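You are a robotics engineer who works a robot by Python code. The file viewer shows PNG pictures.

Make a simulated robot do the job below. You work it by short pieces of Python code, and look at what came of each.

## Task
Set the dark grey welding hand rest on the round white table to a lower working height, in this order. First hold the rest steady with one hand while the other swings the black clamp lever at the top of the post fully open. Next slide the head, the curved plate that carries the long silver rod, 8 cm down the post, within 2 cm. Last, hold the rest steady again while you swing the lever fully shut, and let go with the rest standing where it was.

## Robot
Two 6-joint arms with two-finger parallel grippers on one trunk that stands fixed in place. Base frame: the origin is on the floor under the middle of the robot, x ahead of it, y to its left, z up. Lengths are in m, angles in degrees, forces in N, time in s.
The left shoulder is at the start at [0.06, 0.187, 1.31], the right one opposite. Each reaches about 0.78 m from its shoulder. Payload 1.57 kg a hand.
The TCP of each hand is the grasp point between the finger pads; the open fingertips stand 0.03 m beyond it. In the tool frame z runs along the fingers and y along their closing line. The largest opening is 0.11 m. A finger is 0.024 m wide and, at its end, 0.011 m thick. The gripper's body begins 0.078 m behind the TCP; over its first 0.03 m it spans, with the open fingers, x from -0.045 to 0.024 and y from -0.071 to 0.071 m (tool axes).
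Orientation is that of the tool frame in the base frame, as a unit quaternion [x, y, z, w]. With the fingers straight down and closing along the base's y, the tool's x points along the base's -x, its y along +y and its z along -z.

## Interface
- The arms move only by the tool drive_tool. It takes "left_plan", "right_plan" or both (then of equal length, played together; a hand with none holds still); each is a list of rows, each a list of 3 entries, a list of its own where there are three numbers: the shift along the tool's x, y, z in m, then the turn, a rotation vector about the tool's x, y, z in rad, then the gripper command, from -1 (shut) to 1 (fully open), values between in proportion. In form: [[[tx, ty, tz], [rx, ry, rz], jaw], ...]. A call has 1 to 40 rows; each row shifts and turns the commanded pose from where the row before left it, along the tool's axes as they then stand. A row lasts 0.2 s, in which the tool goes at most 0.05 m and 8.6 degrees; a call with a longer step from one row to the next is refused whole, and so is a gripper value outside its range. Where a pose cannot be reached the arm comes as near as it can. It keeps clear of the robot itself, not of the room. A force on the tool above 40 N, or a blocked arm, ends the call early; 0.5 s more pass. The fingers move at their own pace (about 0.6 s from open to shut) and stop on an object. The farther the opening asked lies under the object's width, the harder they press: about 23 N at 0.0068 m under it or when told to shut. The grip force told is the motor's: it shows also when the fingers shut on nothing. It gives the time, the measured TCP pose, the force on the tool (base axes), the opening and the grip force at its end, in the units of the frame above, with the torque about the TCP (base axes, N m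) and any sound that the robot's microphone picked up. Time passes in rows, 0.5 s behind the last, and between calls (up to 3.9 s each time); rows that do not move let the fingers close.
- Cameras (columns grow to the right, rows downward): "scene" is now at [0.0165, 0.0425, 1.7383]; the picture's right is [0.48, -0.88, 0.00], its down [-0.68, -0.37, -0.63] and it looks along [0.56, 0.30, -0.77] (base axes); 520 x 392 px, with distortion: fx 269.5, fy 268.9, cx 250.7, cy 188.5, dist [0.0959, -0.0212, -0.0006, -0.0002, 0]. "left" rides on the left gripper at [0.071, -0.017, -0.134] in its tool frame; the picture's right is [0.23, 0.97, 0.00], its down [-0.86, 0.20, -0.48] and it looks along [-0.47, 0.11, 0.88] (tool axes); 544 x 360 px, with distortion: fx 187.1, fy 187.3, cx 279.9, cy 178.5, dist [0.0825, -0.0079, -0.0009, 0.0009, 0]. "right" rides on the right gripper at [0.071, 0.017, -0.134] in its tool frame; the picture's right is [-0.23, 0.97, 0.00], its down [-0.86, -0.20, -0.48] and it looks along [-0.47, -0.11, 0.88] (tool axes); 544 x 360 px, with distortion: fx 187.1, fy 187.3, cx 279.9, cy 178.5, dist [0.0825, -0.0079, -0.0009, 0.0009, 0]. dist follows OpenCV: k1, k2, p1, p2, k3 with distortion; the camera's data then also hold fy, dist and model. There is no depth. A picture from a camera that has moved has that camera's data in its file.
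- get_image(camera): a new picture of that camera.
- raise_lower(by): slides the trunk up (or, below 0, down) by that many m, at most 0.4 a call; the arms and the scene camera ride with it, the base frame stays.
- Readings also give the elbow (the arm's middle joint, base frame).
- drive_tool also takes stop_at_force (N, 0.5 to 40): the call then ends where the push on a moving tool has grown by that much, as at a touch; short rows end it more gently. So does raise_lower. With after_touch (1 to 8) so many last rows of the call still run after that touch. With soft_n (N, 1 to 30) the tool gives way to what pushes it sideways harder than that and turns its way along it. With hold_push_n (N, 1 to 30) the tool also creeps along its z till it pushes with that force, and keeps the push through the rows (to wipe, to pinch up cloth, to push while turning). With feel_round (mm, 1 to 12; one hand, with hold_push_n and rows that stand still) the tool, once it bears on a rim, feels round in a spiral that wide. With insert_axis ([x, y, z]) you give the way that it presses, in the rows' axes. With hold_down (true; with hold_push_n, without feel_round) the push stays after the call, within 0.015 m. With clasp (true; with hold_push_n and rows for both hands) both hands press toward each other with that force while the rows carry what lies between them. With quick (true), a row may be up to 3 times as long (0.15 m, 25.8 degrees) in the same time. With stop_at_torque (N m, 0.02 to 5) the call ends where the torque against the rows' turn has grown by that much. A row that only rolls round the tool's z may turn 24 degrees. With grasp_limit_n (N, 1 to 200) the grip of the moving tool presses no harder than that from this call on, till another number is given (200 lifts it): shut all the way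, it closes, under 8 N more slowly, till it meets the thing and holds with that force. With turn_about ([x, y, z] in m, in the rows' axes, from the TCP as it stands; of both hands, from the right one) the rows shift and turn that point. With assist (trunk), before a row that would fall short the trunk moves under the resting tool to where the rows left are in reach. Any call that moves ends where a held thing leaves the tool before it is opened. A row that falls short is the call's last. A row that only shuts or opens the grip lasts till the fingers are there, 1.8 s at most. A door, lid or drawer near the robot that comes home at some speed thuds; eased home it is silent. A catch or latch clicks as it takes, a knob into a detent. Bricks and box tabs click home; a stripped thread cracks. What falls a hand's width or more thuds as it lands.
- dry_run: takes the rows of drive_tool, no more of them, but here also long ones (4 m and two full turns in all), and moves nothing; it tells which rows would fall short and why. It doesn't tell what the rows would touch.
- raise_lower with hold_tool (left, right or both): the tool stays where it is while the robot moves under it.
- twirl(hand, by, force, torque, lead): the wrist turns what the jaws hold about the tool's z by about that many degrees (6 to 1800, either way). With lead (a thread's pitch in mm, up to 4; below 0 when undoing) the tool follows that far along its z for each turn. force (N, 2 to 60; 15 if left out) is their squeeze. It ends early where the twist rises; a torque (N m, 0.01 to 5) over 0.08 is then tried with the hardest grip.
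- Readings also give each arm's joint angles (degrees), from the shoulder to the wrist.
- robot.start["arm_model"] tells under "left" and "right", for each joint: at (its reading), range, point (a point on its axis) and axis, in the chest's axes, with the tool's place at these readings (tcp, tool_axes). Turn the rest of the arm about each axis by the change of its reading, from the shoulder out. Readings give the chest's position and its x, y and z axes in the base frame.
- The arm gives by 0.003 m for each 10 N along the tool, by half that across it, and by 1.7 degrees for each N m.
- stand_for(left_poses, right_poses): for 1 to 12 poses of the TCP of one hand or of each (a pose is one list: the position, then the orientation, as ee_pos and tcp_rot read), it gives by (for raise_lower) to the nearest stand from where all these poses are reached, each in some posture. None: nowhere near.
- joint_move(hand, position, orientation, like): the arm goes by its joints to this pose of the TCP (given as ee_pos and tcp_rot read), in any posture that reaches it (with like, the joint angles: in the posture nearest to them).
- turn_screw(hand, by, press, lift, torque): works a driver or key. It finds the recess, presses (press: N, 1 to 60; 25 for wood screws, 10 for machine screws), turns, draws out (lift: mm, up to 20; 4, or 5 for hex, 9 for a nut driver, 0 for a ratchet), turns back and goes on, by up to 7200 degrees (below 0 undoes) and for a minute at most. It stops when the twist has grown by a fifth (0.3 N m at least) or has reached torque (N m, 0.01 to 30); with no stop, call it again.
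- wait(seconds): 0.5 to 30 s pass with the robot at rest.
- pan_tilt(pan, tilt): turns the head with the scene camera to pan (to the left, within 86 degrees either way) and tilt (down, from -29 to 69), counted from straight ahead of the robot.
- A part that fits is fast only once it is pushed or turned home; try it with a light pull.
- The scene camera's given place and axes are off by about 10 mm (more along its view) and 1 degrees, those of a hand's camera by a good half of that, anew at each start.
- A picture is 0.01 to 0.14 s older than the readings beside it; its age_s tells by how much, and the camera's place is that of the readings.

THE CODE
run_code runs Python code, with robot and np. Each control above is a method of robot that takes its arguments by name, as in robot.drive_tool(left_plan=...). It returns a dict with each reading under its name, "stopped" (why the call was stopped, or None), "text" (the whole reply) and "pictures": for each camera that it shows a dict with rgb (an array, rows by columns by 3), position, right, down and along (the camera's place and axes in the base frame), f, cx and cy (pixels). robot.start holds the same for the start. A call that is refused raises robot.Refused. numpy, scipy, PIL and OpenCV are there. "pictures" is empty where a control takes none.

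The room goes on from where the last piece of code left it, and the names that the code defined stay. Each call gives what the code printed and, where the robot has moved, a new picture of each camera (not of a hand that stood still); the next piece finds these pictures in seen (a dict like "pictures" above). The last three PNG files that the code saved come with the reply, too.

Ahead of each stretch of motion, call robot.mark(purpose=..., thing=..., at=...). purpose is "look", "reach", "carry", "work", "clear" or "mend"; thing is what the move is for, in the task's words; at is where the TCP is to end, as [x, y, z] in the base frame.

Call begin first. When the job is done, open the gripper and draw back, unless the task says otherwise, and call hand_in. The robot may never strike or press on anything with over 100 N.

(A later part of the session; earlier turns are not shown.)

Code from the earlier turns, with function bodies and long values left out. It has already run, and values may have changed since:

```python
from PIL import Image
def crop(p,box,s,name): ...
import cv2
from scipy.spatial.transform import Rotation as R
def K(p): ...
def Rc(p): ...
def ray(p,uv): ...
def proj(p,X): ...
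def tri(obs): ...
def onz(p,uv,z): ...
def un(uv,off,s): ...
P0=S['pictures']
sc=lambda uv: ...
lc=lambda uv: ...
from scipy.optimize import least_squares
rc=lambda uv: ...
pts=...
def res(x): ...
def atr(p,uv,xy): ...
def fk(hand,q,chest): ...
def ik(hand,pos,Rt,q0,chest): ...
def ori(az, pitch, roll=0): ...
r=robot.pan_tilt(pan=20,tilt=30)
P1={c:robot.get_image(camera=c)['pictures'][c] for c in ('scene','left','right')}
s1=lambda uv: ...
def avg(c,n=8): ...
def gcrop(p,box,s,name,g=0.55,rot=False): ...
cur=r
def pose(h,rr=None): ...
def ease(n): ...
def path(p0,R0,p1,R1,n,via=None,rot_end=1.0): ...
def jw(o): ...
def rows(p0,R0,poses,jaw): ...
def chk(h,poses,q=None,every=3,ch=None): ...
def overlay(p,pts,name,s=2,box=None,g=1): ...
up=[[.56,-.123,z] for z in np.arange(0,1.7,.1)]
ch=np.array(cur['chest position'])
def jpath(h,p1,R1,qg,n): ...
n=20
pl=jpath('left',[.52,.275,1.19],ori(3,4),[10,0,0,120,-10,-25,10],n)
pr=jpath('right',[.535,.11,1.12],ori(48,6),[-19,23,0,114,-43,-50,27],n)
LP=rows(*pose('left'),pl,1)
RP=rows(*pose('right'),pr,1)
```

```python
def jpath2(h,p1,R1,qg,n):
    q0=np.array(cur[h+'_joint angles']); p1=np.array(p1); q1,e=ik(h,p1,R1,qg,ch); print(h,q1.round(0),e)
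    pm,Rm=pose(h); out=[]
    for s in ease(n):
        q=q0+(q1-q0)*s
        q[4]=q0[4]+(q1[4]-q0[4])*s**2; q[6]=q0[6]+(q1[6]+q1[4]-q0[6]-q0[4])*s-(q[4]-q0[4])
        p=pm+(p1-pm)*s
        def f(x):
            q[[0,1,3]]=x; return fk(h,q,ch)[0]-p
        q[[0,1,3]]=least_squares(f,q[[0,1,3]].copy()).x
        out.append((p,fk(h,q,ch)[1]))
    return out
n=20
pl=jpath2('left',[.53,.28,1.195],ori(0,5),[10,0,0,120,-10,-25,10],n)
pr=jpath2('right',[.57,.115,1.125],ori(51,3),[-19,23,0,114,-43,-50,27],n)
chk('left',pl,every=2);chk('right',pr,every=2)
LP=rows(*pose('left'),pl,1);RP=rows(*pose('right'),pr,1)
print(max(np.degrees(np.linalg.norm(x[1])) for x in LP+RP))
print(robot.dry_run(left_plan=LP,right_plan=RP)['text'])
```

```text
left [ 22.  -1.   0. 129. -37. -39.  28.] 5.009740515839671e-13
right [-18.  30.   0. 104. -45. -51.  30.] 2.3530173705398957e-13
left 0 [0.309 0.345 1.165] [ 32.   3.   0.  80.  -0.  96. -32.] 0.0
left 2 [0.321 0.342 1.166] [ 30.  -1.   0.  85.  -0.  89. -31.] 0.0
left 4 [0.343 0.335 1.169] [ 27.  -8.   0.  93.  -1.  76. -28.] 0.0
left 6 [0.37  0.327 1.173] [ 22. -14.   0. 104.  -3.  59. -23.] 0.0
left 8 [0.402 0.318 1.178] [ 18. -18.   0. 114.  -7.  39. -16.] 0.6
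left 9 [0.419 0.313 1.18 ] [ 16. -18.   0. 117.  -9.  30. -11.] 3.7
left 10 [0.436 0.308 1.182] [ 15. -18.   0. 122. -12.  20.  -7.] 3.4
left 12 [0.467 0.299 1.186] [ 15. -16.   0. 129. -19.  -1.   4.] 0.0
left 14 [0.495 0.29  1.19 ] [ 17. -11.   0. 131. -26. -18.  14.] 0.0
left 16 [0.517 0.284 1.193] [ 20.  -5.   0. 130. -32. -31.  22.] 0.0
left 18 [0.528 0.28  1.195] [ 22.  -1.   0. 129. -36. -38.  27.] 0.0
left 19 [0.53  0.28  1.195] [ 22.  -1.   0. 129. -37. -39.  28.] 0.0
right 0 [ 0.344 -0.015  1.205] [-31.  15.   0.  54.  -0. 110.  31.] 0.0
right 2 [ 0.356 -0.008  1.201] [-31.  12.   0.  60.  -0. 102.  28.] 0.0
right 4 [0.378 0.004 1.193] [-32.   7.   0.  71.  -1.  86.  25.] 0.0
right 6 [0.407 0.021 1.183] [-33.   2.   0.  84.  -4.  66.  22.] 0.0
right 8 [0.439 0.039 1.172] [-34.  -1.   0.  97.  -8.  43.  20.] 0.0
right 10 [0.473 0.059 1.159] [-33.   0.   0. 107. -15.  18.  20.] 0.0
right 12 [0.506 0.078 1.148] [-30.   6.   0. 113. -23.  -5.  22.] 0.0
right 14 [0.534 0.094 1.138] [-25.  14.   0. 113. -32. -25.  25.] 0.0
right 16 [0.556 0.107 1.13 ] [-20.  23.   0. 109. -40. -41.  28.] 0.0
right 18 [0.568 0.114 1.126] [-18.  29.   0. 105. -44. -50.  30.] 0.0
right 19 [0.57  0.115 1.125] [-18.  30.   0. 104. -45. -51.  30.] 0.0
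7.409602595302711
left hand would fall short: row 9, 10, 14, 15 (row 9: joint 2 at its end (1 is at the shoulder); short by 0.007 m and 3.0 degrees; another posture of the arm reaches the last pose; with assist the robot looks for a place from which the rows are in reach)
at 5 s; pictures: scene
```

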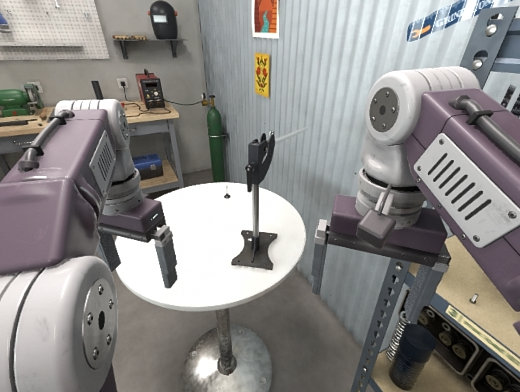

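```python
def jpath2(h,p1,R1,qg,n,via):
    q0=np.array(cur[h+'_joint angles']); p1=np.array(p1); q1,e=ik(h,p1,R1,qg,ch)
    pm,Rm=pose(h); out=[]
    for s in ease(n):
        q=q0+(q1-q0)*s
        q[4]=q0[4]+(q1[4]-q0[4])*s**2; q[6]=q0[6]+(q1[6]+q1[4]-q0[6]-q0[4])*s-(q[4]-q0[4])
        p=pm*(1-s)**2+2*s*(1-s)*np.array(via)+p1*s*s
        def f(x):
            q[[0,1,3]]=x; return fk(h,q,ch)[0]-p
        q[[0,1,3]]=least_squares(f,q[[0,1,3]].copy()).x
        out.append((p,fk(h,q,ch)[1]))
    return out
pl=jpath2('left',[.53,.28,1.195],ori(0,5),[10,0,0,120,-10,-25,10],n,[.48,.34,1.14])
pr=jpath2('right',[.57,.115,1.125],ori(51,3),[-19,23,0,114,-43,-50,27],n,[.49,.05,1.15])
LP=rows(*pose('left'),pl,1);RP=rows(*pose('right'),pr,1)
t=robot.dry_run(left_plan=LP,right_plan=RP)['text'];print(t)
if t.startswith('every row'):
    robot.mark(purpose="reach",thing="post and clamp lever of the hand rest",at=[.53,.28,1.195])
    cur=robot.drive_tool(left_plan=LP,right_plan=RP);print(cur['text'])
    P2={c:avg(c) for c in ('scene','left','right')}; C2=cur
    for c,nm in (('left','a.png'),('right','b.png')):
        u=proj(P2[c],[.65,.255,1.2])[0].astype(int)
        gcrop(P2[c],(u[0]-70,u[1]-70,u[0]+60,u[1]+60),7,nm,rot=False,g=.65); print(c,u-70)
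```

```text
every row is in reach
clock: 10.0
left_ee_pos: [0.5313, 0.2792, 1.1961]
left_tcp_rot: [-0.001, 0.737, -0.001, 0.676]
left_ft_force: [-0.1, 0.2, 1.1]
left_moment: [0.0, -0.02, 0.0]
left_opening: 0.1099
left_grip_force: 0.1
left_joint angles: [21.7, -1.5, 0.0, 129.4, -36.4, -38.4, 28.1]
left_elbow: [0.0836, 0.1986, 1.3432]
right_ee_pos: [0.5701, 0.1143, 1.1269]
right_tcp_rot: [-0.312, 0.655, 0.297, 0.62]
right_ft_force: [-0.5, 0.6, -0.6]
right_moment: [0.04, 0.02, -0.03]
right_opening: 0.11
right_grip_force: 0.1
right_joint angles: [-17.4, 29.8, 0.0, 104.4, -45.6, -50.7, 31.0]
right_elbow: [0.2224, -0.1358, 1.2907]
left joints allow a turn about the tool's z of: [200.0, -140.0]
right joints allow a turn about the tool's z of: [140.0, -200.0]
trunk travel left (down, up): [-0.588, 0.402]
chest position: [-0.0003, 0.0004, 1.0597]
chest axes: [[1.0, 0.0, -0.0009], [0.0, 1.0, -0.0005], [0.0009, 0.0005, 1.0]]
head pan, tilt: [20.1, 30.0]
left [190  73]
right [236 102]
at 10 s; pictures: scene, right, left, a.png, b.png
```

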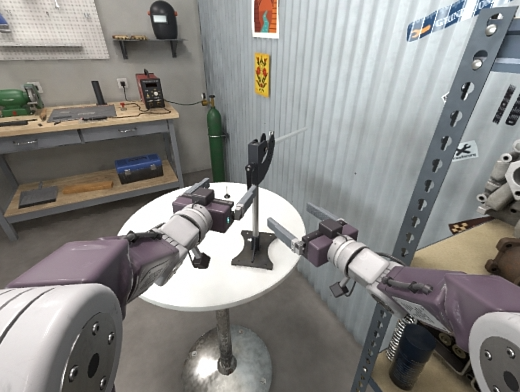

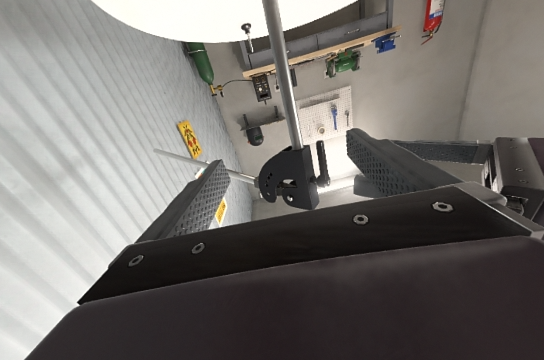

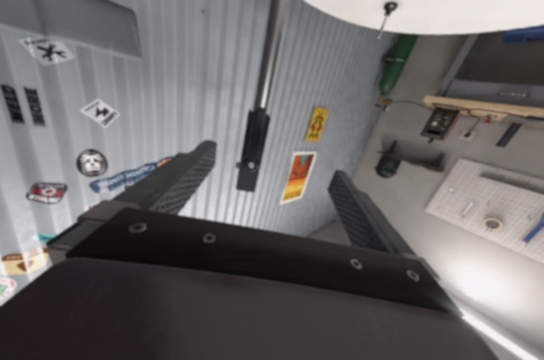

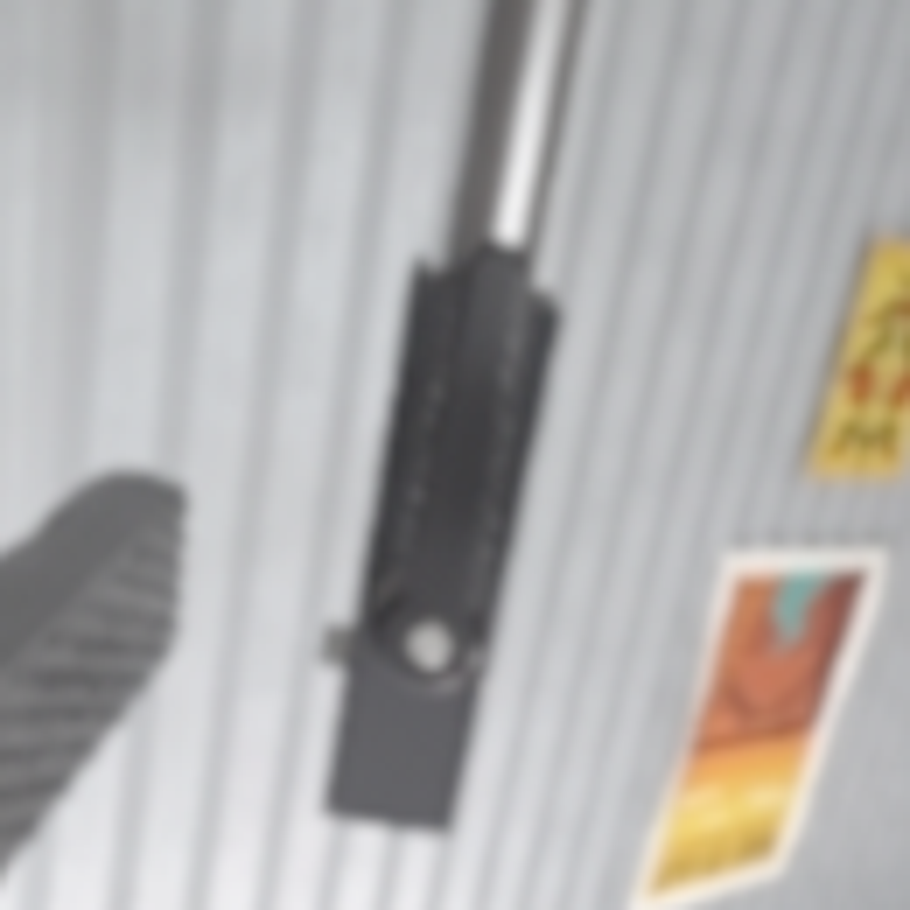

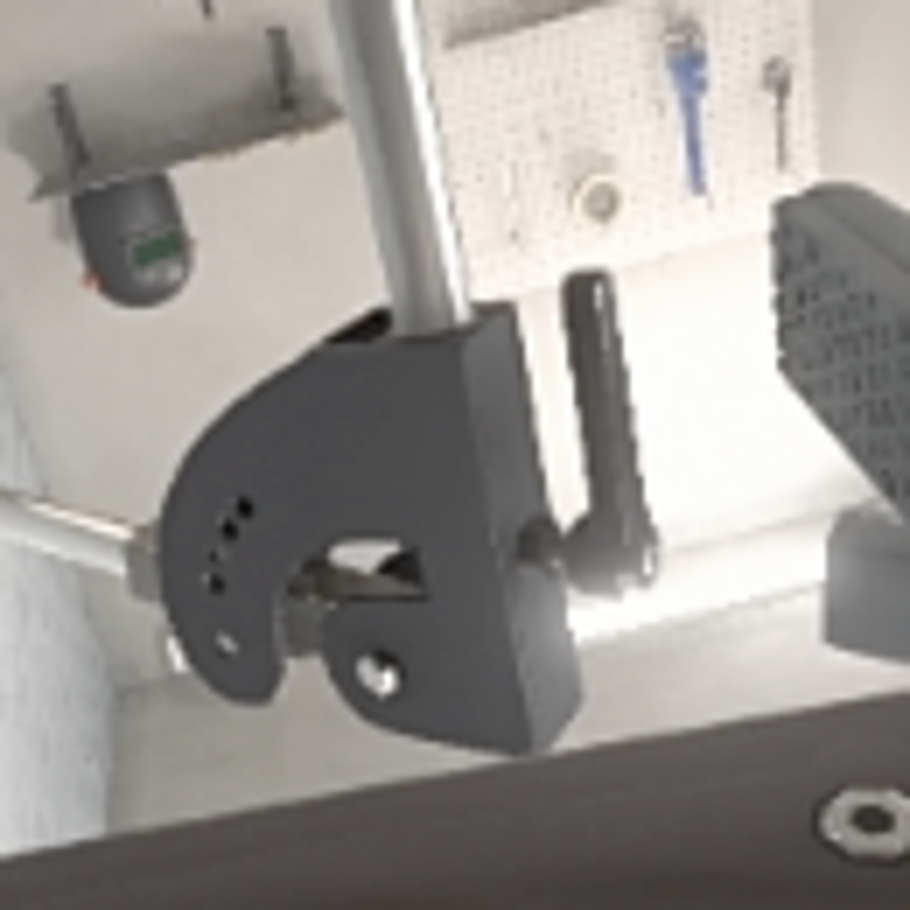

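```python
IM={(i,c):P[c] for i,P in enumerate((P0,P1,P2)) for c in ('scene','left','right')}
sift=cv2.SIFT_create(contrastThreshold=0.02)
def feats(p):
    g=cv2.cvtColor(p['rgb'],cv2.COLOR_RGB2GRAY); g=cv2.resize(g,None,fx=2,fy=2,interpolation=cv2.INTER_CUBIC)
    k,d=sift.detectAndCompute(g,None); return np.array([[(q.pt[0]+.25)/2-.5,(q.pt[1]+.25)/2-.5] for q in k]),d
F={k:feats(p) for k,p in IM.items()}
tracks=[];keys=list(IM)
for i,a in enumerate(keys):
    for b in keys[i+1:]:
        if np.linalg.norm(IM[a]['position']-IM[b]['position'])<.05: continue
        ms=cv2.BFMatcher().knnMatch(F[a][1],F[b][1],k=2);cnt=0;used=set()
        for m,m2 in ms:
            if m.distance>.7*m2.distance: continue
            ua,ub=F[a][0][m.queryIdx],F[b][0][m.trainIdx]
            if a[1]==b[1] and np.linalg.norm(ua-ub)<3: continue
            if tuple(ua.round(0)) in used: continue
            X,e=tri([(IM[a],ua),(IM[b],ub)])
            da=(X-IM[a]['position'])@IM[a]['along'];db=(X-IM[b]['position'])@IM[b]['along']
            if min(da,db)<.25 or max(da,db)>8 or X[2]<-.2: continue
            if np.linalg.norm(proj(IM[a],X)[0]-ua)<4 and np.linalg.norm(proj(IM[b],X)[0]-ub)<4:
                tracks.append([(a,ua),(b,ub)]);cnt+=1;used.add(tuple(ua.round(0)))
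        if cnt: print(a,b,cnt)
gcrop(P2['scene'],(160,160,370,290),5,'a.png',g=.8)
gcrop(P2['right'],(190,0,400,215),5,'b.png',g=.7)
gcrop(P2['left'],(110,0,410,215),4,'c.png',g=.7)
```

```text
(0, 'scene') (0, 'left') 14
(0, 'scene') (0, 'right') 11
(0, 'scene') (1, 'scene') 35
(0, 'scene') (1, 'left') 2
(0, 'scene') (1, 'right') 13
(0, 'scene') (2, 'scene') 39
(0, 'scene') (2, 'right') 1
(0, 'left') (0, 'right') 1
(0, 'left') (1, 'scene') 2
(0, 'left') (1, 'left') 42
(0, 'left') (1, 'right') 1
(0, 'left') (2, 'scene') 1
(0, 'right') (1, 'scene') 2
(0, 'right') (1, 'right') 36
(0, 'right') (2, 'scene') 2
(1, 'scene') (2, 'left') 5
(1, 'scene') (2, 'right') 19
(1, 'left') (1, 'right') 1
(1, 'right') (2, 'scene') 2
(2, 'scene') (2, 'left') 6
(2, 'scene') (2, 'right') 18
(2, 'left') (2, 'right') 9
at 10 s; pictures: a.png, b.png, c.png
```

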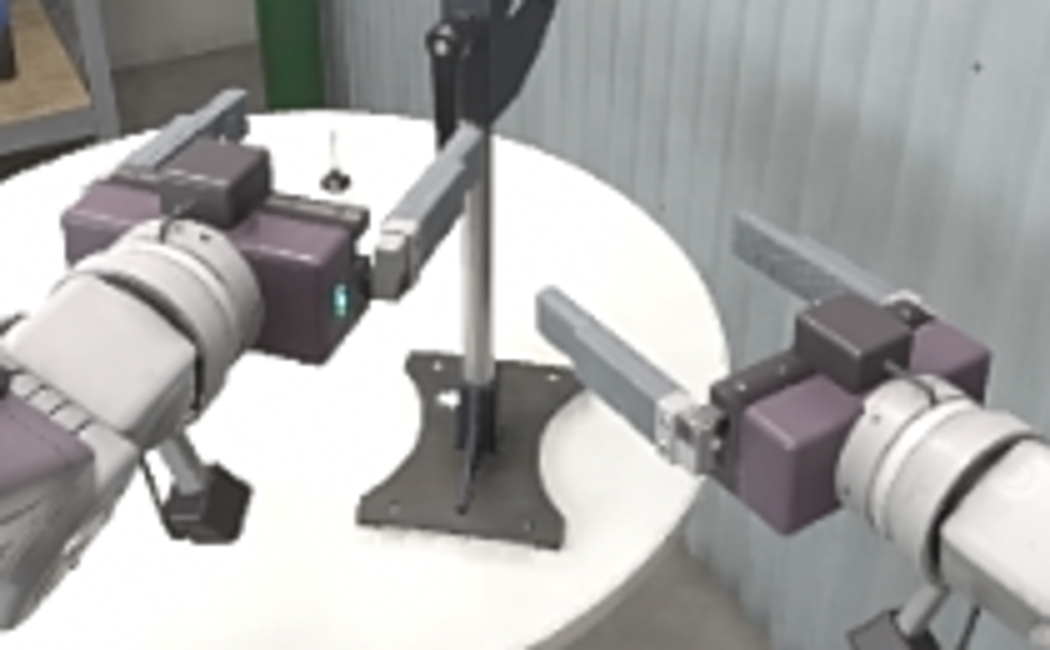

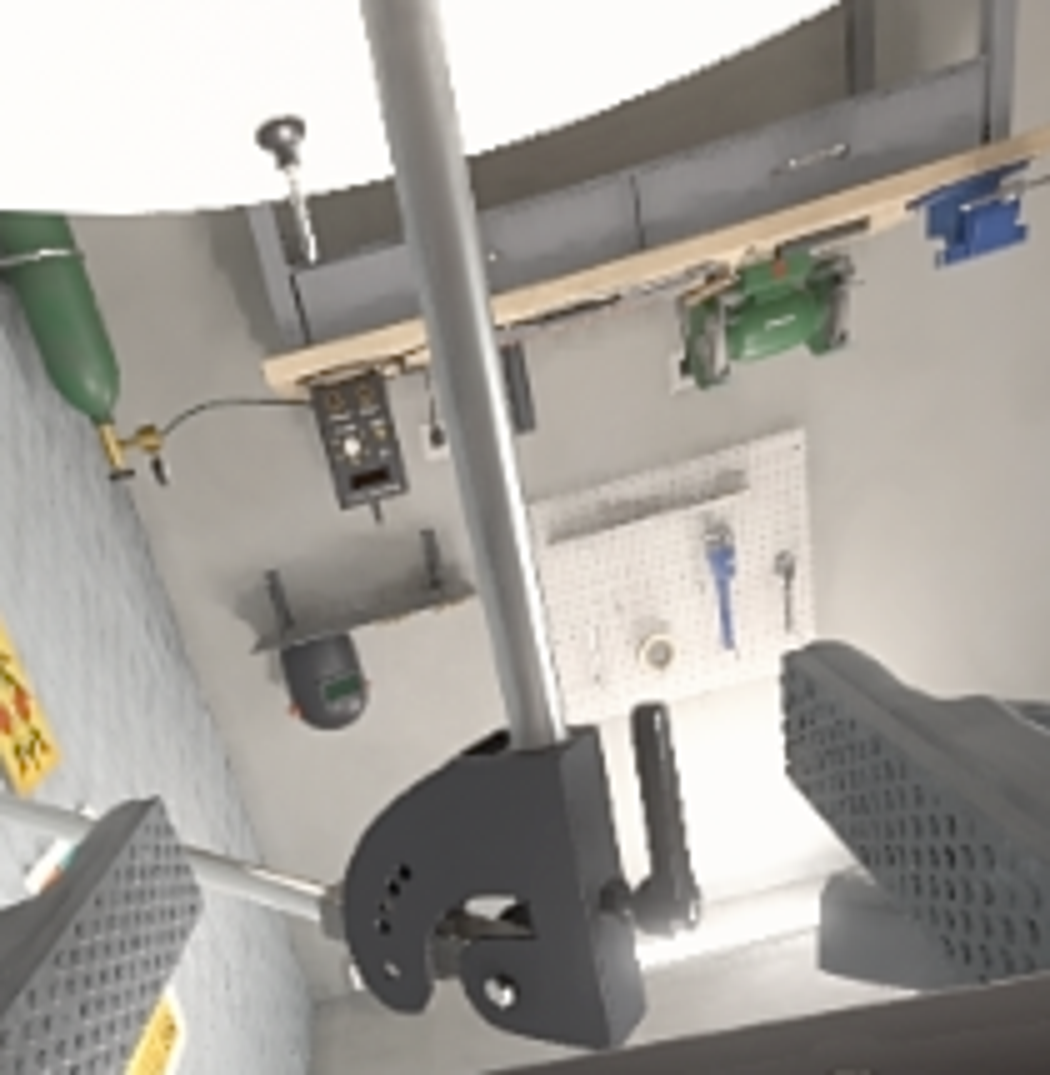

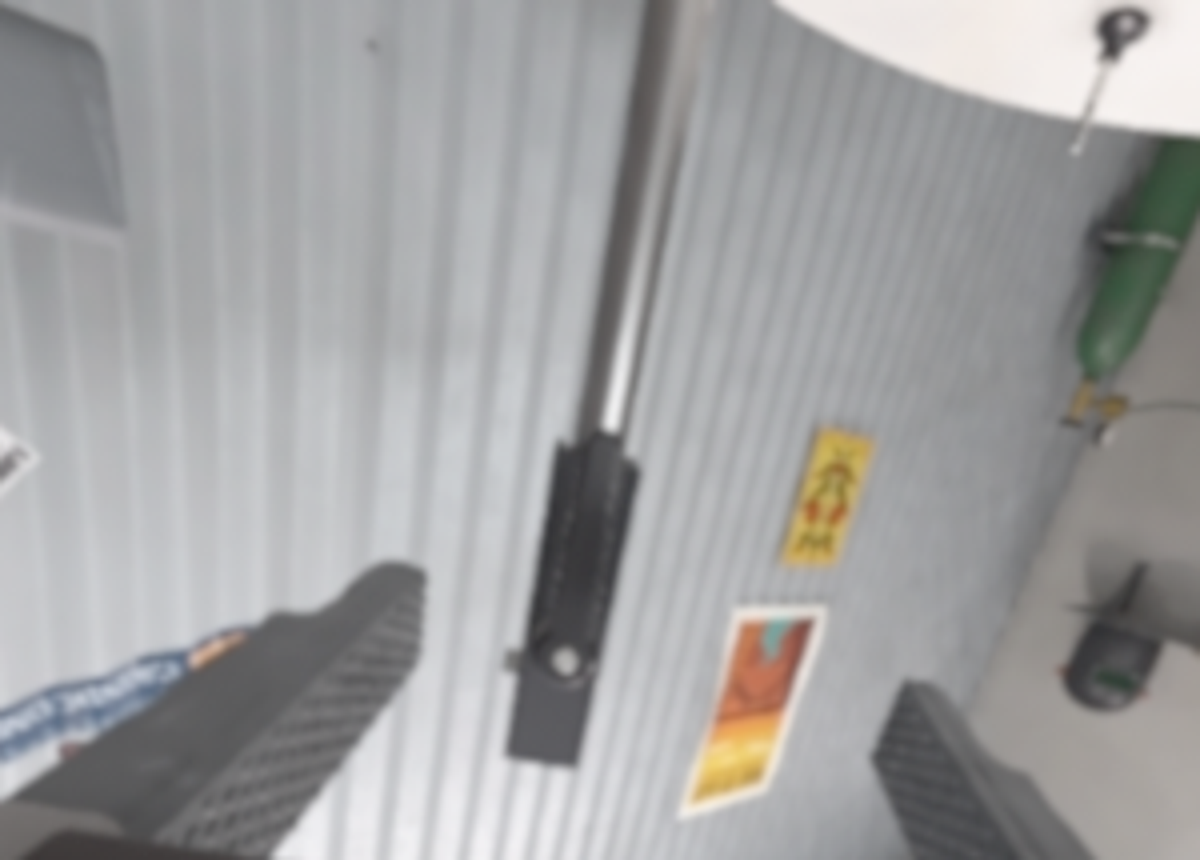

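```python
l2=lambda u:((2,'left'),un(u,(190,73),7)); r2=lambda u:((2,'right'),un(u,(236,102),7))
a1=lambda u:((1,'scene'),un(u,(235,125),14)); a0=lambda u:((0,'scene'),un(u,(270,85),14))
b0=lambda u:((0,'scene'),sc(u)); b1=lambda u:((1,'scene'),s1(u)); l0=lambda u:((0,'left'),lc(u))
L2=lambda u:((2,'left'),un(u,(110,0),4)); R2=lambda u:((2,'right'),un(u,(190,0),5)); S2=lambda u:((2,'scene'),un(u,(160,160),5))
man={'pivot':[l2((428,645)),r2((652,562)),a1((185,617)),a0((197,685))],
'tip':[l2((503,252)),r2((587,274)),a1((203,932)),a0((178,912))],
'TR':[l2((325,812)),r2((532,754)),a1((335,292)),a0((362,412))],
'TL':[l2((450,832)),r2((582,697)),a1((188,275)),a0((238,378))],
'BR':[r2((463,333)),a1((335,832)),a0((295,832))],
'BL':[l2((560,315)),r2((515,305))],
'knob':[b0((157,520)),b1((72,668)),L2((1122,24)),R2((281,135))],
'knobtop':[b0((159,457)),b1((72,603)),L2((1075,153)),R2((311,260))],
'NL':[b0((153,980)),b1((100,1074)),l0((472,358))],'NR':[b0((378,1040)),b1((346,1104)),l0((205,342))],
'FR':[b0((438,825)),b1((373,896)),l0((230,615)),((0,'right'),rc((141,511)))],'FL':[b0((228,777)),b1((160,873)),l0((470,632))],
'collar':[b0((305,850)),b1((245,912))],
'rodend':[b0((775,66)),b1((556,260)),((2,'right'),(154,150))],
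'bolt':[r2((378,672)),a0((445,408)),l2((335,645)),a1((428,338))],
'y1':[L2((783,562)),((1,'scene'),(270.5,54))],'y2':[L2((820,428)),b1((327,77))],
}
fing=[(R2((782,655)),'right',1,1),(R2((786,770)),'right',-1,1),(R2((160,797)),'right',1,-1),(R2((203,905)),'right',-1,-1),
(L2((426,573)),'left',1,-1),(L2((420,655)),'left',-1,-1),(L2((906,681)),'left',1,1),(L2((872,757)),'left',-1,1),
(L2((127,243)),'right',-1,1),(S2((738,215)),'right',-1,-1),(S2((735,252)),'right',1,-1),(S2((555,287)),'right',-1,1),(S2((245,92)),'left',-1,1),(S2((245,135)),'left',1,1),(S2((462,123)),'left',-1,-1)]
CN=['scene','left','right']
def fix(p,c,x):
    e=x[6*CN.index(c):][:6]; M=Rc(p); q=dict(p); q['position']=np.array(p['position'])+M@e[:3]
    M=M@R.from_rotvec(e[3:]).as_matrix(); q['right'],q['down'],q['along']=M.T; return q
def nrm(k,u):
    p=IM[k]; n=cv2.undistortPoints(np.array([[u]],float),K(p),np.array(p['dist']))[0,0]; v=np.r_[n,1]; return v/np.linalg.norm(v)
def solve():
    T=[[(k,nrm(k,u)) for k,u in t] for t in list(man.values())+tracks]
    def tr(t,cams):
        os=np.array([cams[k][0] for k,_ in t]); ds=np.array([cams[k][1]@v for k,v in t]); w=np.ones(len(t))
        Ms=np.eye(3)-ds[:,:,None]*ds[:,None,:]; fs=np.array([IM[k]['f'] for k,_ in t])
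        for it in range(2):
            W=Ms*(w**2)[:,None,None]; X=np.linalg.solve(W.sum(0),np.einsum('nij,nj->i',W,os)); w=fs/np.linalg.norm(X-os,axis=1)
        return X,(np.einsum('nij,nj->ni',Ms,X-os)*w[:,None])
    def f(x,show=False):
        Q={k:fix(p,k[1],x) for k,p in IM.items()}; cams={k:(q['position'],R.from_matrix(Rc(q)).as_matrix()) for k,q in Q.items()}; out=[]
        for i,t in enumerate(T):
            X,e=tr(t,cams); out+=list(e.ravel()*2)
            if show and i<len(man): PT[list(man)[i]]=X; print(list(man)[i],X,np.linalg.norm(e,axis=1).round(1))
        for (k,u),h,sx,sy in fing:
            p,Rm=pose(h,C2); e=proj(Q[k],p+Rm@[sx*x[18],sy*x[20],x[19]])[0]-u; out+=list(e*1.5)
            if show: print(k,h,e.round(1))
        sg=np.r_[[.007,.007,.012],[.012]*3,([.004,.004,.007]+[.007]*3)*2]
        return np.r_[out,x[:18]/sg,(x[18]-.011)/.002,(x[19]-.03)/.001,(x[20]-.055)/.0007]
    r=least_squares(f,np.r_[np.zeros(18),.011,.03,.055],loss='soft_l1',x_scale=.01,max_nfev=25); f(r.x,True); return r.x
PT={}
XC=solve(); print(XC[:18].reshape(3,6),XC[18:])
```

```text
pivot [0.6145 0.2527 1.2169] [0.7 0.6 0.5 0.2]
tip [0.6196 0.2528 1.1496] [0.1 0.1 0.  0.3]
TR [0.6459 0.2362 1.2693] [0.1 0.3 0.4 0.1]
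TL [0.6463 0.263  1.2689] [0.3 0.1 0.4 0.2]
BR [0.6444 0.238  1.1581] [1.  1.5 0.5]
BL [0.6457 0.2634 1.1595] [0.2 0.3]
knob [0.9144 0.4628 0.9176] [0.1 0.2 0.2 0.1]
knobtop [0.9152 0.4629 0.9694] [0.4 0.6 0.5 0.1]
NL [0.5683 0.2943 0.922 ] [0.4 0.3 0.3]
NR [0.5876 0.1746 0.9228] [0.1 0.2 0.3]
FR [0.7364 0.2003 0.9267] [0.3 0.3 0.3 0.4]
FL [0.7167 0.3194 0.9273] [0.3 0.4 0.5]
collar [0.652  0.2471 0.9691] [0.2 0.2]
rodend [1.1795 0.197  1.1531] [0.3 0.7 0.3]
bolt [0.6837 0.2287 1.2469] [0.3 0.6 0.7 0.4]
y1 [1.8639 0.5623 1.3724] [0.7 0.6]
y2 [1.8254 0.5518 1.1267] [0.4 0.4]
(2, 'right') right [0.3 0.2]
(2, 'right') right [0.9 0.7]
(2, 'right') right [0.2 0.6]
(2, 'right') right [ 0.1 -0.9]
(2, 'left') left [ 0.4 -0.5]
(2, 'left') left [0.2 1. ]
(2, 'left') left [-0.2 -0.9]
(2, 'left') left [ 0.3 -0.9]
(2, 'left') right [-1.1  0.1]
(2, 'scene') right [-0.9 -0. ]
(2, 'scene') right [-0.7 -0.1]
(2, 'scene') right [-1.  -0.3]
(2, 'scene') left [ 0.2 -0. ]
(2, 'scene') left [ 0.7 -0.6]
(2, 'scene') left [0.3 0.8]
[[ 0.0005  0.0009  0.0109 -0.0058  0.0013  0.0156]
 [ 0.0022 -0.0015  0.0023  0.0099  0.0083 -0.0014]
 [-0.0032  0.005   0.0059 -0.0007  0.0008  0.0034]] [0.0109 0.0306 0.0567]
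at 10 s; pictures: none, as the robot has not moved
```

```python
Q={k:fix(p,k[1],XC) for k,p in IM.items()}
def cyl(obs,x0):
    def f(x):
        out=[]
        for k,u in obs:
            o,d=ray(Q[k],u); d2=d[:2]/np.linalg.norm(d[:2]); v=x[:2]-o[:2]; out.append(abs(d2[0]*v[1]-d2[1]*v[0])-x[2])
        return out
    r=least_squares(f,x0); return r.x,r.fun
print('post',cyl([R2((362,5)),R2((440,5)),R2((420,300)),R2((488,300)),R2((507,720)),R2((563,720)),L2((643,10)),L2((714,10)),L2((580,420)),L2((628,420))],[.659,.2485,.01]))
print('lever',cyl([r2((571,380)),r2((624,380)),l2((432,400)),l2((512,400))],[.62,.2528,.006]))
print('lever',cyl([r2((587,480)),r2((639,480)),l2((412,500)),l2((497,500))],[.62,.2528,.006]))
def res(x): return [np.linalg.norm(onz(Q[(0,c)],u,x[2])[:2]-x[:2])-x[3] for c in pts for u in pts[c]]
r=least_squares(res,[.65,.35,.95,.3]);print('table',r.x); TAB=r.x
def boxpts(lo,hi,s=.006):
    g=np.meshgrid(*[np.linspace(a,b,max(2,int((b-a)/s)+1)) for a,b in zip(lo,hi)]); return np.stack([x.ravel() for x in g],1)
def hand(h,o):
    cy=-.017 if h=='left' else .017
    w=boxpts((-.036,-.036,-.28),(.036,.036,-.135)); w=w[np.hypot(w[:,0],w[:,1])<.037]
    return np.vstack([boxpts((-.012,o/2,-.085),(.012,o/2+.016,.03)),boxpts((-.012,-o/2-.016,-.085),(.012,-o/2,.03)),boxpts((-.024,-.06,-.135),(.024,.06,-.078)),boxpts((-.045,-.02,-.13),(0,.02,-.085)),w,boxpts((.03,cy-.02,-.17),(.098,cy+.02,-.125))])
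from scipy.spatial import cKDTree
def W(h,o,p,Rm): return hand(h,o)@Rm.T+p
a=np.vstack([W(h,.11,*pose(h)) for h in ('left','right')])
im=np.array(Image.fromarray(P2['scene']['rgb']).crop((160,160,380,310)).resize((1100,750),Image.BICUBIC))
for u in proj(Q[(2,'scene')],a)[::3]: cv2.circle(im,(int((u[0]-159.5)*5),int((u[1]-159.5)*5)),1,(255,0,0),-1)
Image.fromarray(im).save('a.png')
AZ=-5.5; AX=np.array([np.cos(np.radians(AZ)),np.sin(np.radians(AZ)),0]); PIV=np.array([.6205,.2523,1.217])
def lever_pose(ang,dz=0,rad=.043,pitch=15,back=.014):
    # ang>0: counter-clockwise as the robot sees it
    Rr=R.from_rotvec(-AX*np.radians(ang)).as_matrix(); R0=ori(AZ,pitch)
    return PIV+[0,0,dz]+Rr@(np.array([0,0,-rad])-R0[:,2]*back),Rr@R0
for az,pi,z in [(50,15,.995),(55,15,.995),(55,12,.995),(58,15,.99)]:
    pR=np.array([.659,.2485,z]); RR=ori(az,pi); A=W('right',.02,pR,RR); T=cKDTree(A)
    ov=A[np.hypot(A[:,0]-TAB[0],A[:,1]-TAB[1])<TAB[3]+.01]
    print(az,pi,z,'low',ov[:,2].min().round(3),ik('right',pR,RR,cur['right_joint angles'],ch),[round(T.query(W('left',.014,*lever_pose(g,-.08)))[0].min(),3) for g in (-90,-60,-30,0,30,60,90,120)])
```

```text
post (array([0.6584, 0.2493, 0.0085]), array([-0.0004,  0.0008,  0.0002, -0.    ,  0.0006, -0.0003,  0.0001,
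        0.0011, -0.0005, -0.0015]))
lever (array([0.6203, 0.2521, 0.006 ]), array([-0.0005, -0.0005,  0.0005,  0.0005]))
lever (array([0.6203, 0.2522, 0.0064]), array([-0.0008, -0.0008,  0.0008,  0.0008]))
table [0.7137 0.424  0.9199 0.3183]
50 15 0.995 low 0.933 (array([-29.7071,  67.592 ,   0.    ,  48.4268, -63.7923, -21.9158,
        56.589 ]), 1.3371789630973808e-13) [np.float64(0.053), np.float64(0.045), np.float64(0.04), np.float64(0.035), np.float64(0.038), np.float64(0.034), np.float64(0.037), np.float64(0.045)]
55 15 0.995 low 0.933 (array([-27.6487,  70.6659,   0.    ,  41.8276, -78.6438, -26.9073,
        69.6876]), 5.303017865193299e-13) [np.float64(0.059), np.float64(0.051), np.float64(0.048), np.float64(0.037), np.float64(0.039), np.float64(0.035), np.float64(0.046), np.float64(0.051)]
55 12 0.995 low 0.925 (array([-27.4992,  71.0428,   0.    ,  43.9239, -68.5135, -29.0306,
        59.5906]), 1.415230258162084e-12) [np.float64(0.061), np.float64(0.056), np.float64(0.051), np.float64(0.042), np.float64(0.044), np.float64(0.04), np.float64(0.05), np.float64(0.056)]
58 15 0.99 low 0.928 (array([-26.4883,  74.0441,   0.    ,  35.744 , -86.0044, -30.398 ,
        76.3597]), 2.4928693958777326e-13) [np.float64(0.065), np.float64(0.059), np.float64(0.056), np.float64(0.042), np.float64(0.044), np.float64(0.04), np.float64(0.054), np.float64(0.059)]
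at 10 s; pictures: a.png
```

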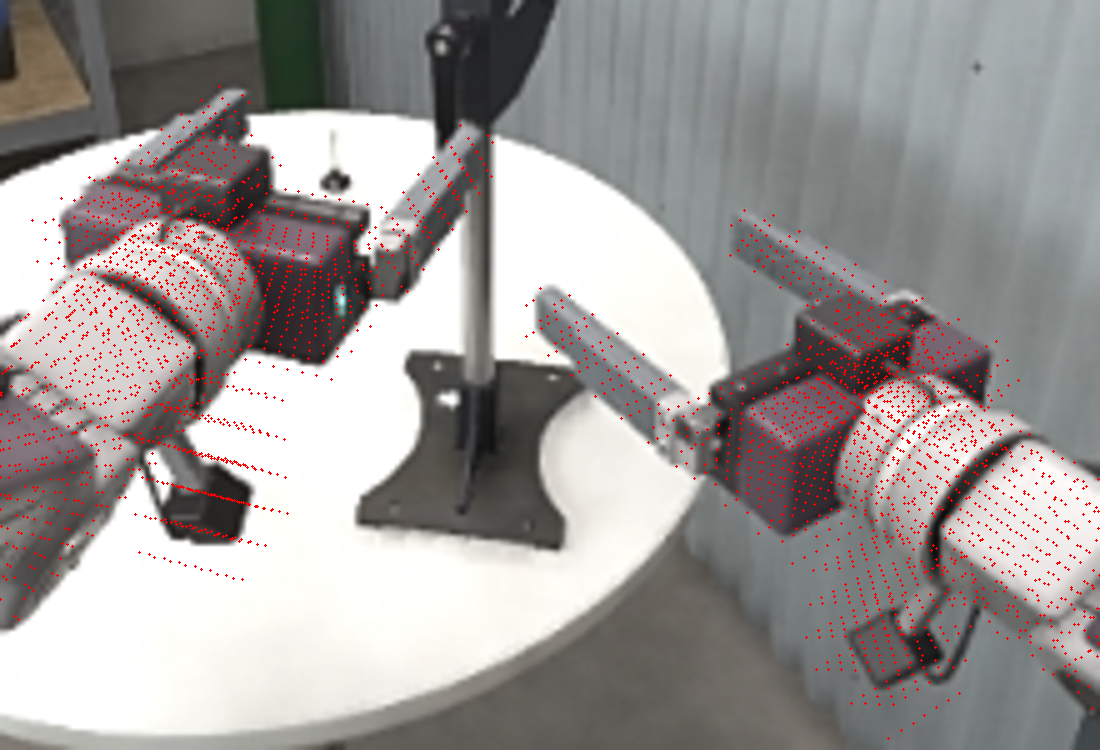

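```python
POST=np.array([.6586,.249,1.003]); RR=ori(51,15)
n=12
pr=path(*pose('right'),POST-RR[:,2]*.003,RR,n,via=[[.6,.175,1.04]],rot_end=.8)
pl=path(*pose('left'),*lever_pose(0),n,via=[[.562,.258,1.187]],rot_end=.8)
ol=np.linspace(.11,.042,n+1)[1:]; orr=np.linspace(.11,.055,n+1)[1:]
print([round(W('right',o,*x)[:,2].min(),3) for x,o in zip(pr,orr)])
print([round(cKDTree(W('right',o,*x)).query(W('left',o2,*y))[0].min(),3) for x,y,o,o2 in zip(pr,pl,orr,ol)])
LP=rows(*pose('left'),pl,[jw(o) for o in ol]);RP=rows(*pose('right'),pr,[jw(o) for o in orr])
t=robot.dry_run(left_plan=LP,right_plan=RP)['text'];print(t)
def look(cs=('scene','left','right')): return {c:fix(avg(c,5),c,XC) for c in cs}
if t.startswith('every row'):
    robot.mark(purpose="reach",thing="post of the hand rest and clamp lever",at=pr[-1][0].tolist())
    cur=robot.drive_tool(left_plan=LP,right_plan=RP);print(cur['text'])
    print(pl[-1][0],pr[-1][0])
    P3=look(); C3=cur
    marks=[PT[k] for k in ('pivot','tip','TR','TL','BR','BL','NL','NR','FR','FL')]+[[*POST[:2],z] for z in (.97,1.0,1.03,1.1)]
    overlay(P3['left'],marks,'a.png',s=4,box=(160,0,400,240),g=.6); overlay(P3['right'],marks,'b.png',s=4,box=(160,0,400,240),g=.6)
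```

```text
[np.float64(1.033), np.float64(1.026), np.float64(1.015), np.float64(1.003), np.float64(0.991), np.float64(0.979), np.float64(0.969), np.float64(0.961), np.float64(0.954), np.float64(0.947), np.float64(0.943), np.float64(0.941)]
[np.float64(0.056), np.float64(0.062), np.float64(0.07), np.float64(0.082), np.float64(0.094), np.float64(0.1), np.float64(0.094), np.float64(0.09), np.float64(0.09), np.float64(0.091), np.float64(0.092), np.float64(0.093)]
every row is in reach
clock: 12.7
left_ee_pos: [0.6055, 0.2546, 1.1774]
left_tcp_rot: [0.039, 0.793, -0.027, 0.608]
left_ft_force: [0.4, 0.4, 0.1]
left_moment: [-0.02, 0.0, 0.0]
left_opening: 0.0419
left_grip_force: 0.1
left_joint angles: [15.7, 11.0, 0.0, 108.3, -58.2, -24.1, 49.8]
left_elbow: [0.1424, 0.2125, 1.3363]
right_ee_pos: [0.6588, 0.2482, 1.0034]
right_tcp_rot: [-0.342, 0.715, 0.263, 0.55]
right_ft_force: [0.2, 0.1, 0.2]
right_moment: [0.04, 0.0, -0.03]
right_opening: 0.0546
right_grip_force: 0.1
right_joint angles: [-29.1, 65.7, 0.0, 50.2, -66.0, -23.3, 58.3]
right_elbow: [0.2993, -0.0543, 1.1469]
left joints allow a turn about the tool's z of: [220.0, -120.0]
right joints allow a turn about the tool's z of: [110.0, -230.0]
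trunk travel left (down, up): [-0.588, 0.402]
chest position: [0.0009, 0.001, 1.0609]
chest axes: [[1.0, 0.0, -0.0018], [0.0, 1.0, -0.0012], [0.0018, 0.0012, 1.0]]
head pan, tilt: [20.1, 30.0]
[0.607  0.2536 1.1776] [0.6568 0.2467 1.0038]
at 13 s; pictures: scene, right, left, a.png, b.png
```

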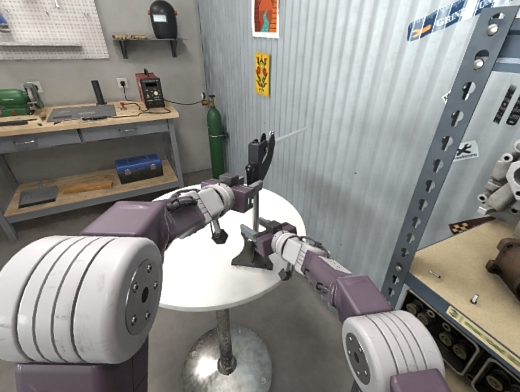

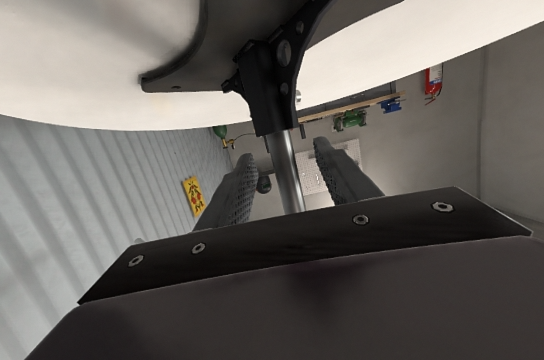

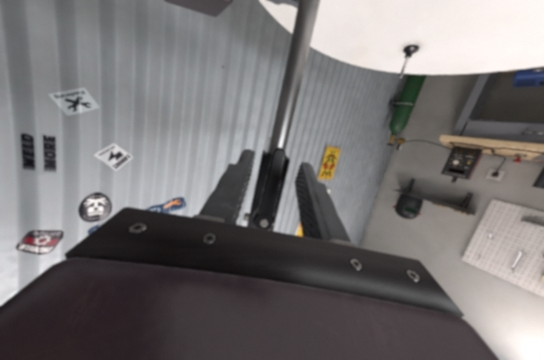

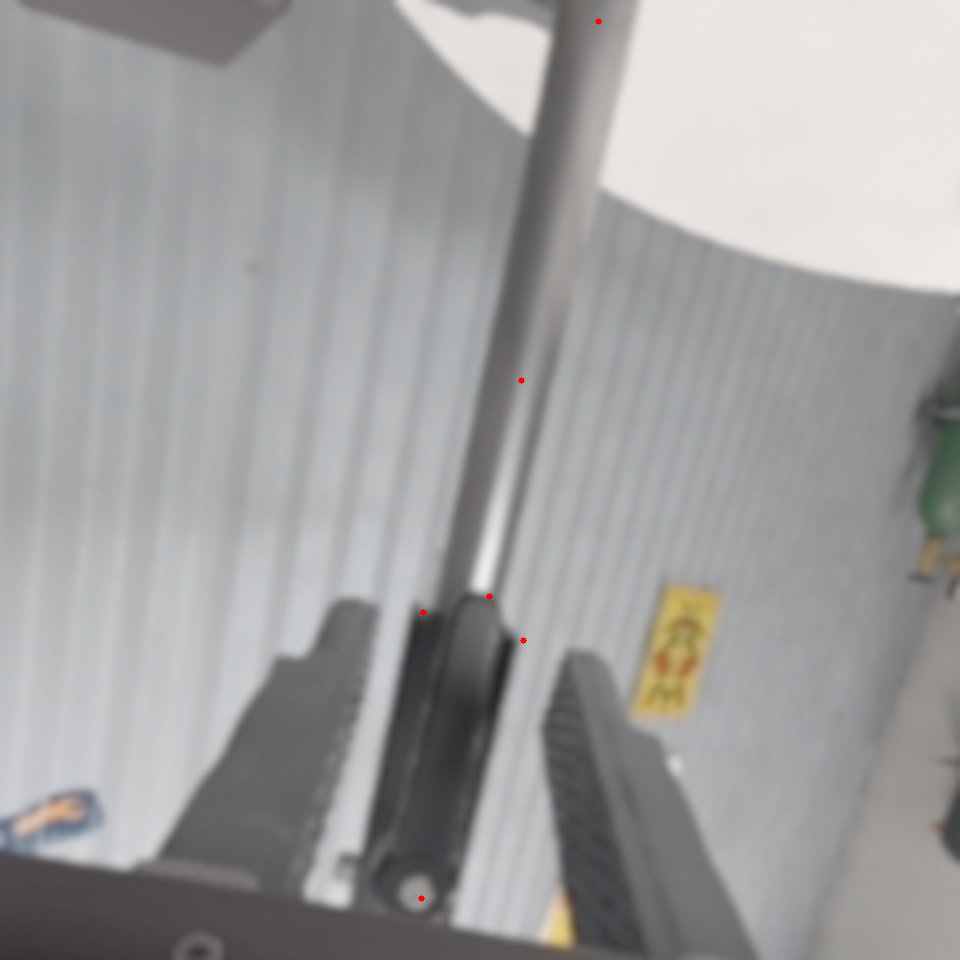

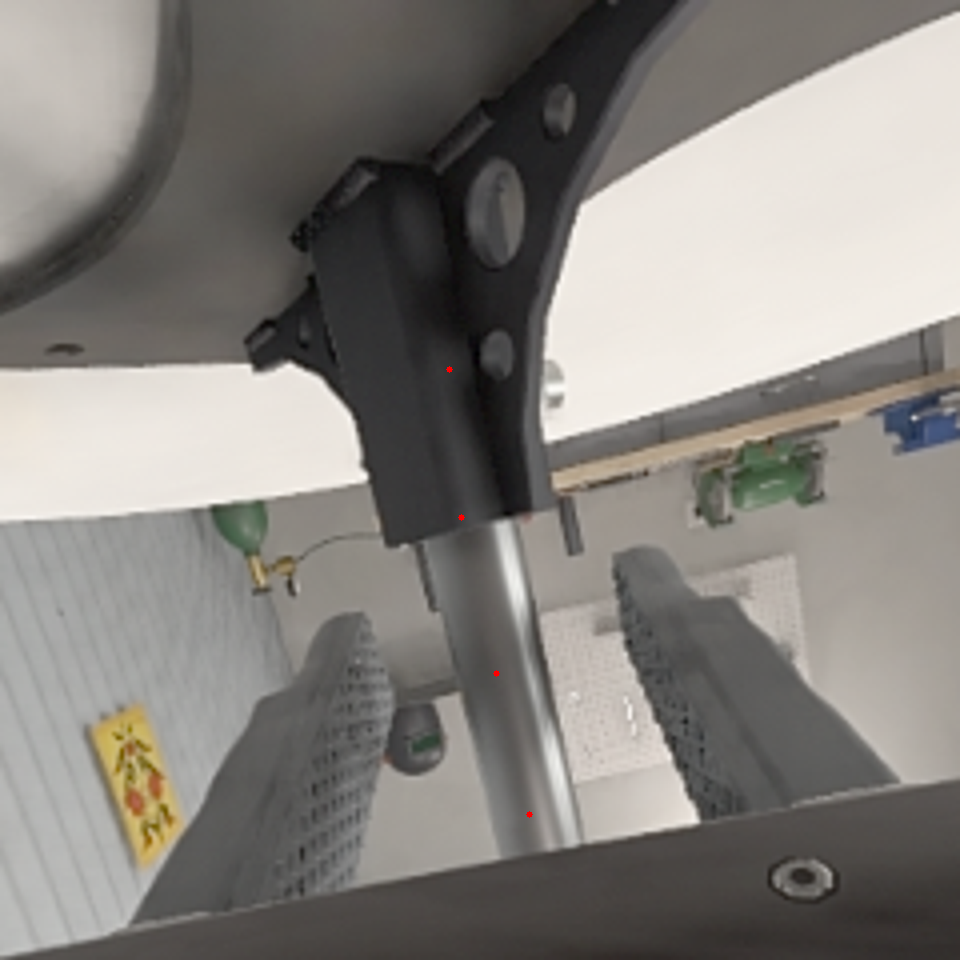

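```python
Z=[0,0,0]
def brief(r):
    print('stop',r['stopped'],*[l for l in r['text'].split('\n') if 'sound' in l.lower() or 'click' in l.lower() or 'heard' in l.lower()])
    for h in ('left','right'): print(' ',h,r[h+'_ee_pos'],'F',r[h+'_ft_force'],'M',r[h+'_moment'],'open',r[h+'_opening'],r[h+'_grip_force'])
robot.mark(purpose="work",thing="post of the hand rest: hold it steady",at=list(cur['right_ee_pos']))
cur=robot.drive_tool(right_plan=[[Z,Z,jw(o)] for o in (.035,.022,.0)],left_plan=[[[0,-.0006,.0005],Z,jw(o)] for o in (.036,.03,.024)]); brief(cur)
robot.mark(purpose="reach",thing="clamp lever",at=list(cur['left_ee_pos']))
cur=robot.drive_tool(left_plan=[[Z,Z,-1]]*2); brief(cur); print(cur['text'])
P4=look(); C4=cur
overlay(P4['left'],marks,'a.png',s=4,box=(160,0,400,240),g=.6); overlay(P4['scene'],marks,'b.png',s=6,box=(200,120,320,280),g=.7)
```

```text
stop None
  left [0.6076, 0.2525, 1.1765] F [0.4, 0.0, -0.2] M [0.0, 0.0, 0.0] open 0.024 0.0
  right [0.6579, 0.247, 1.0038] F [-1.2, 0.7, 0.2] M [-0.01, 0.05, 0.02] open 0.0177 22.8
stop None
  left [0.6084, 0.2529, 1.1756] F [-1.7, 2.2, 0.1] M [-0.08, -0.01, 0.08] open 0.0129 23.0
  right [0.6579, 0.2469, 1.0038] F [0.7, 2.3, 1.1] M [0.09, 0.11, 0.11] open 0.0177 22.7
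clock: 15.7
left_ee_pos: [0.6084, 0.2529, 1.1756]
left_tcp_rot: [0.036, 0.793, -0.028, 0.608]
left_ft_force: [-1.7, 2.2, 0.1]
left_mean force: [0.57, 1.59, 0.17]
left_moment: [-0.08, -0.01, 0.08]
left_opening: 0.0129
left_grip_force: 23.0
left_joint angles: [15.3, 11.2, 0.0, 108.0, -57.7, -23.8, 49.7]
left_elbow: [0.1458, 0.2101, 1.332]
right_ee_pos: [0.6579, 0.2469, 1.0038]
right_tcp_rot: [-0.342, 0.715, 0.263, 0.55]
right_ft_force: [0.7, 2.3, 1.1]
right_mean force: [-1.64, 0.08, 1.01]
right_moment: [0.09, 0.11, 0.11]
right_opening: 0.0177
right_grip_force: 22.7
right_joint angles: [-29.1, 65.7, 0.0, 50.4, -65.4, -23.6, 57.5]
right_elbow: [0.3001, -0.0543, 1.1475]
left joints allow a turn about the tool's z of: [220.0, -120.0]
trunk travel left (down, up): [-0.588, 0.402]
chest position: [0.0004, 0.0015, 1.0609]
chest axes: [[1.0, 0.0001, -0.0013], [-0.0001, 1.0, -0.0016], [0.0013, 0.0016, 1.0]]
head pan, tilt: [20.1, 30.0]
at 16 s; pictures: scene, right, left, a.png, b.png
```

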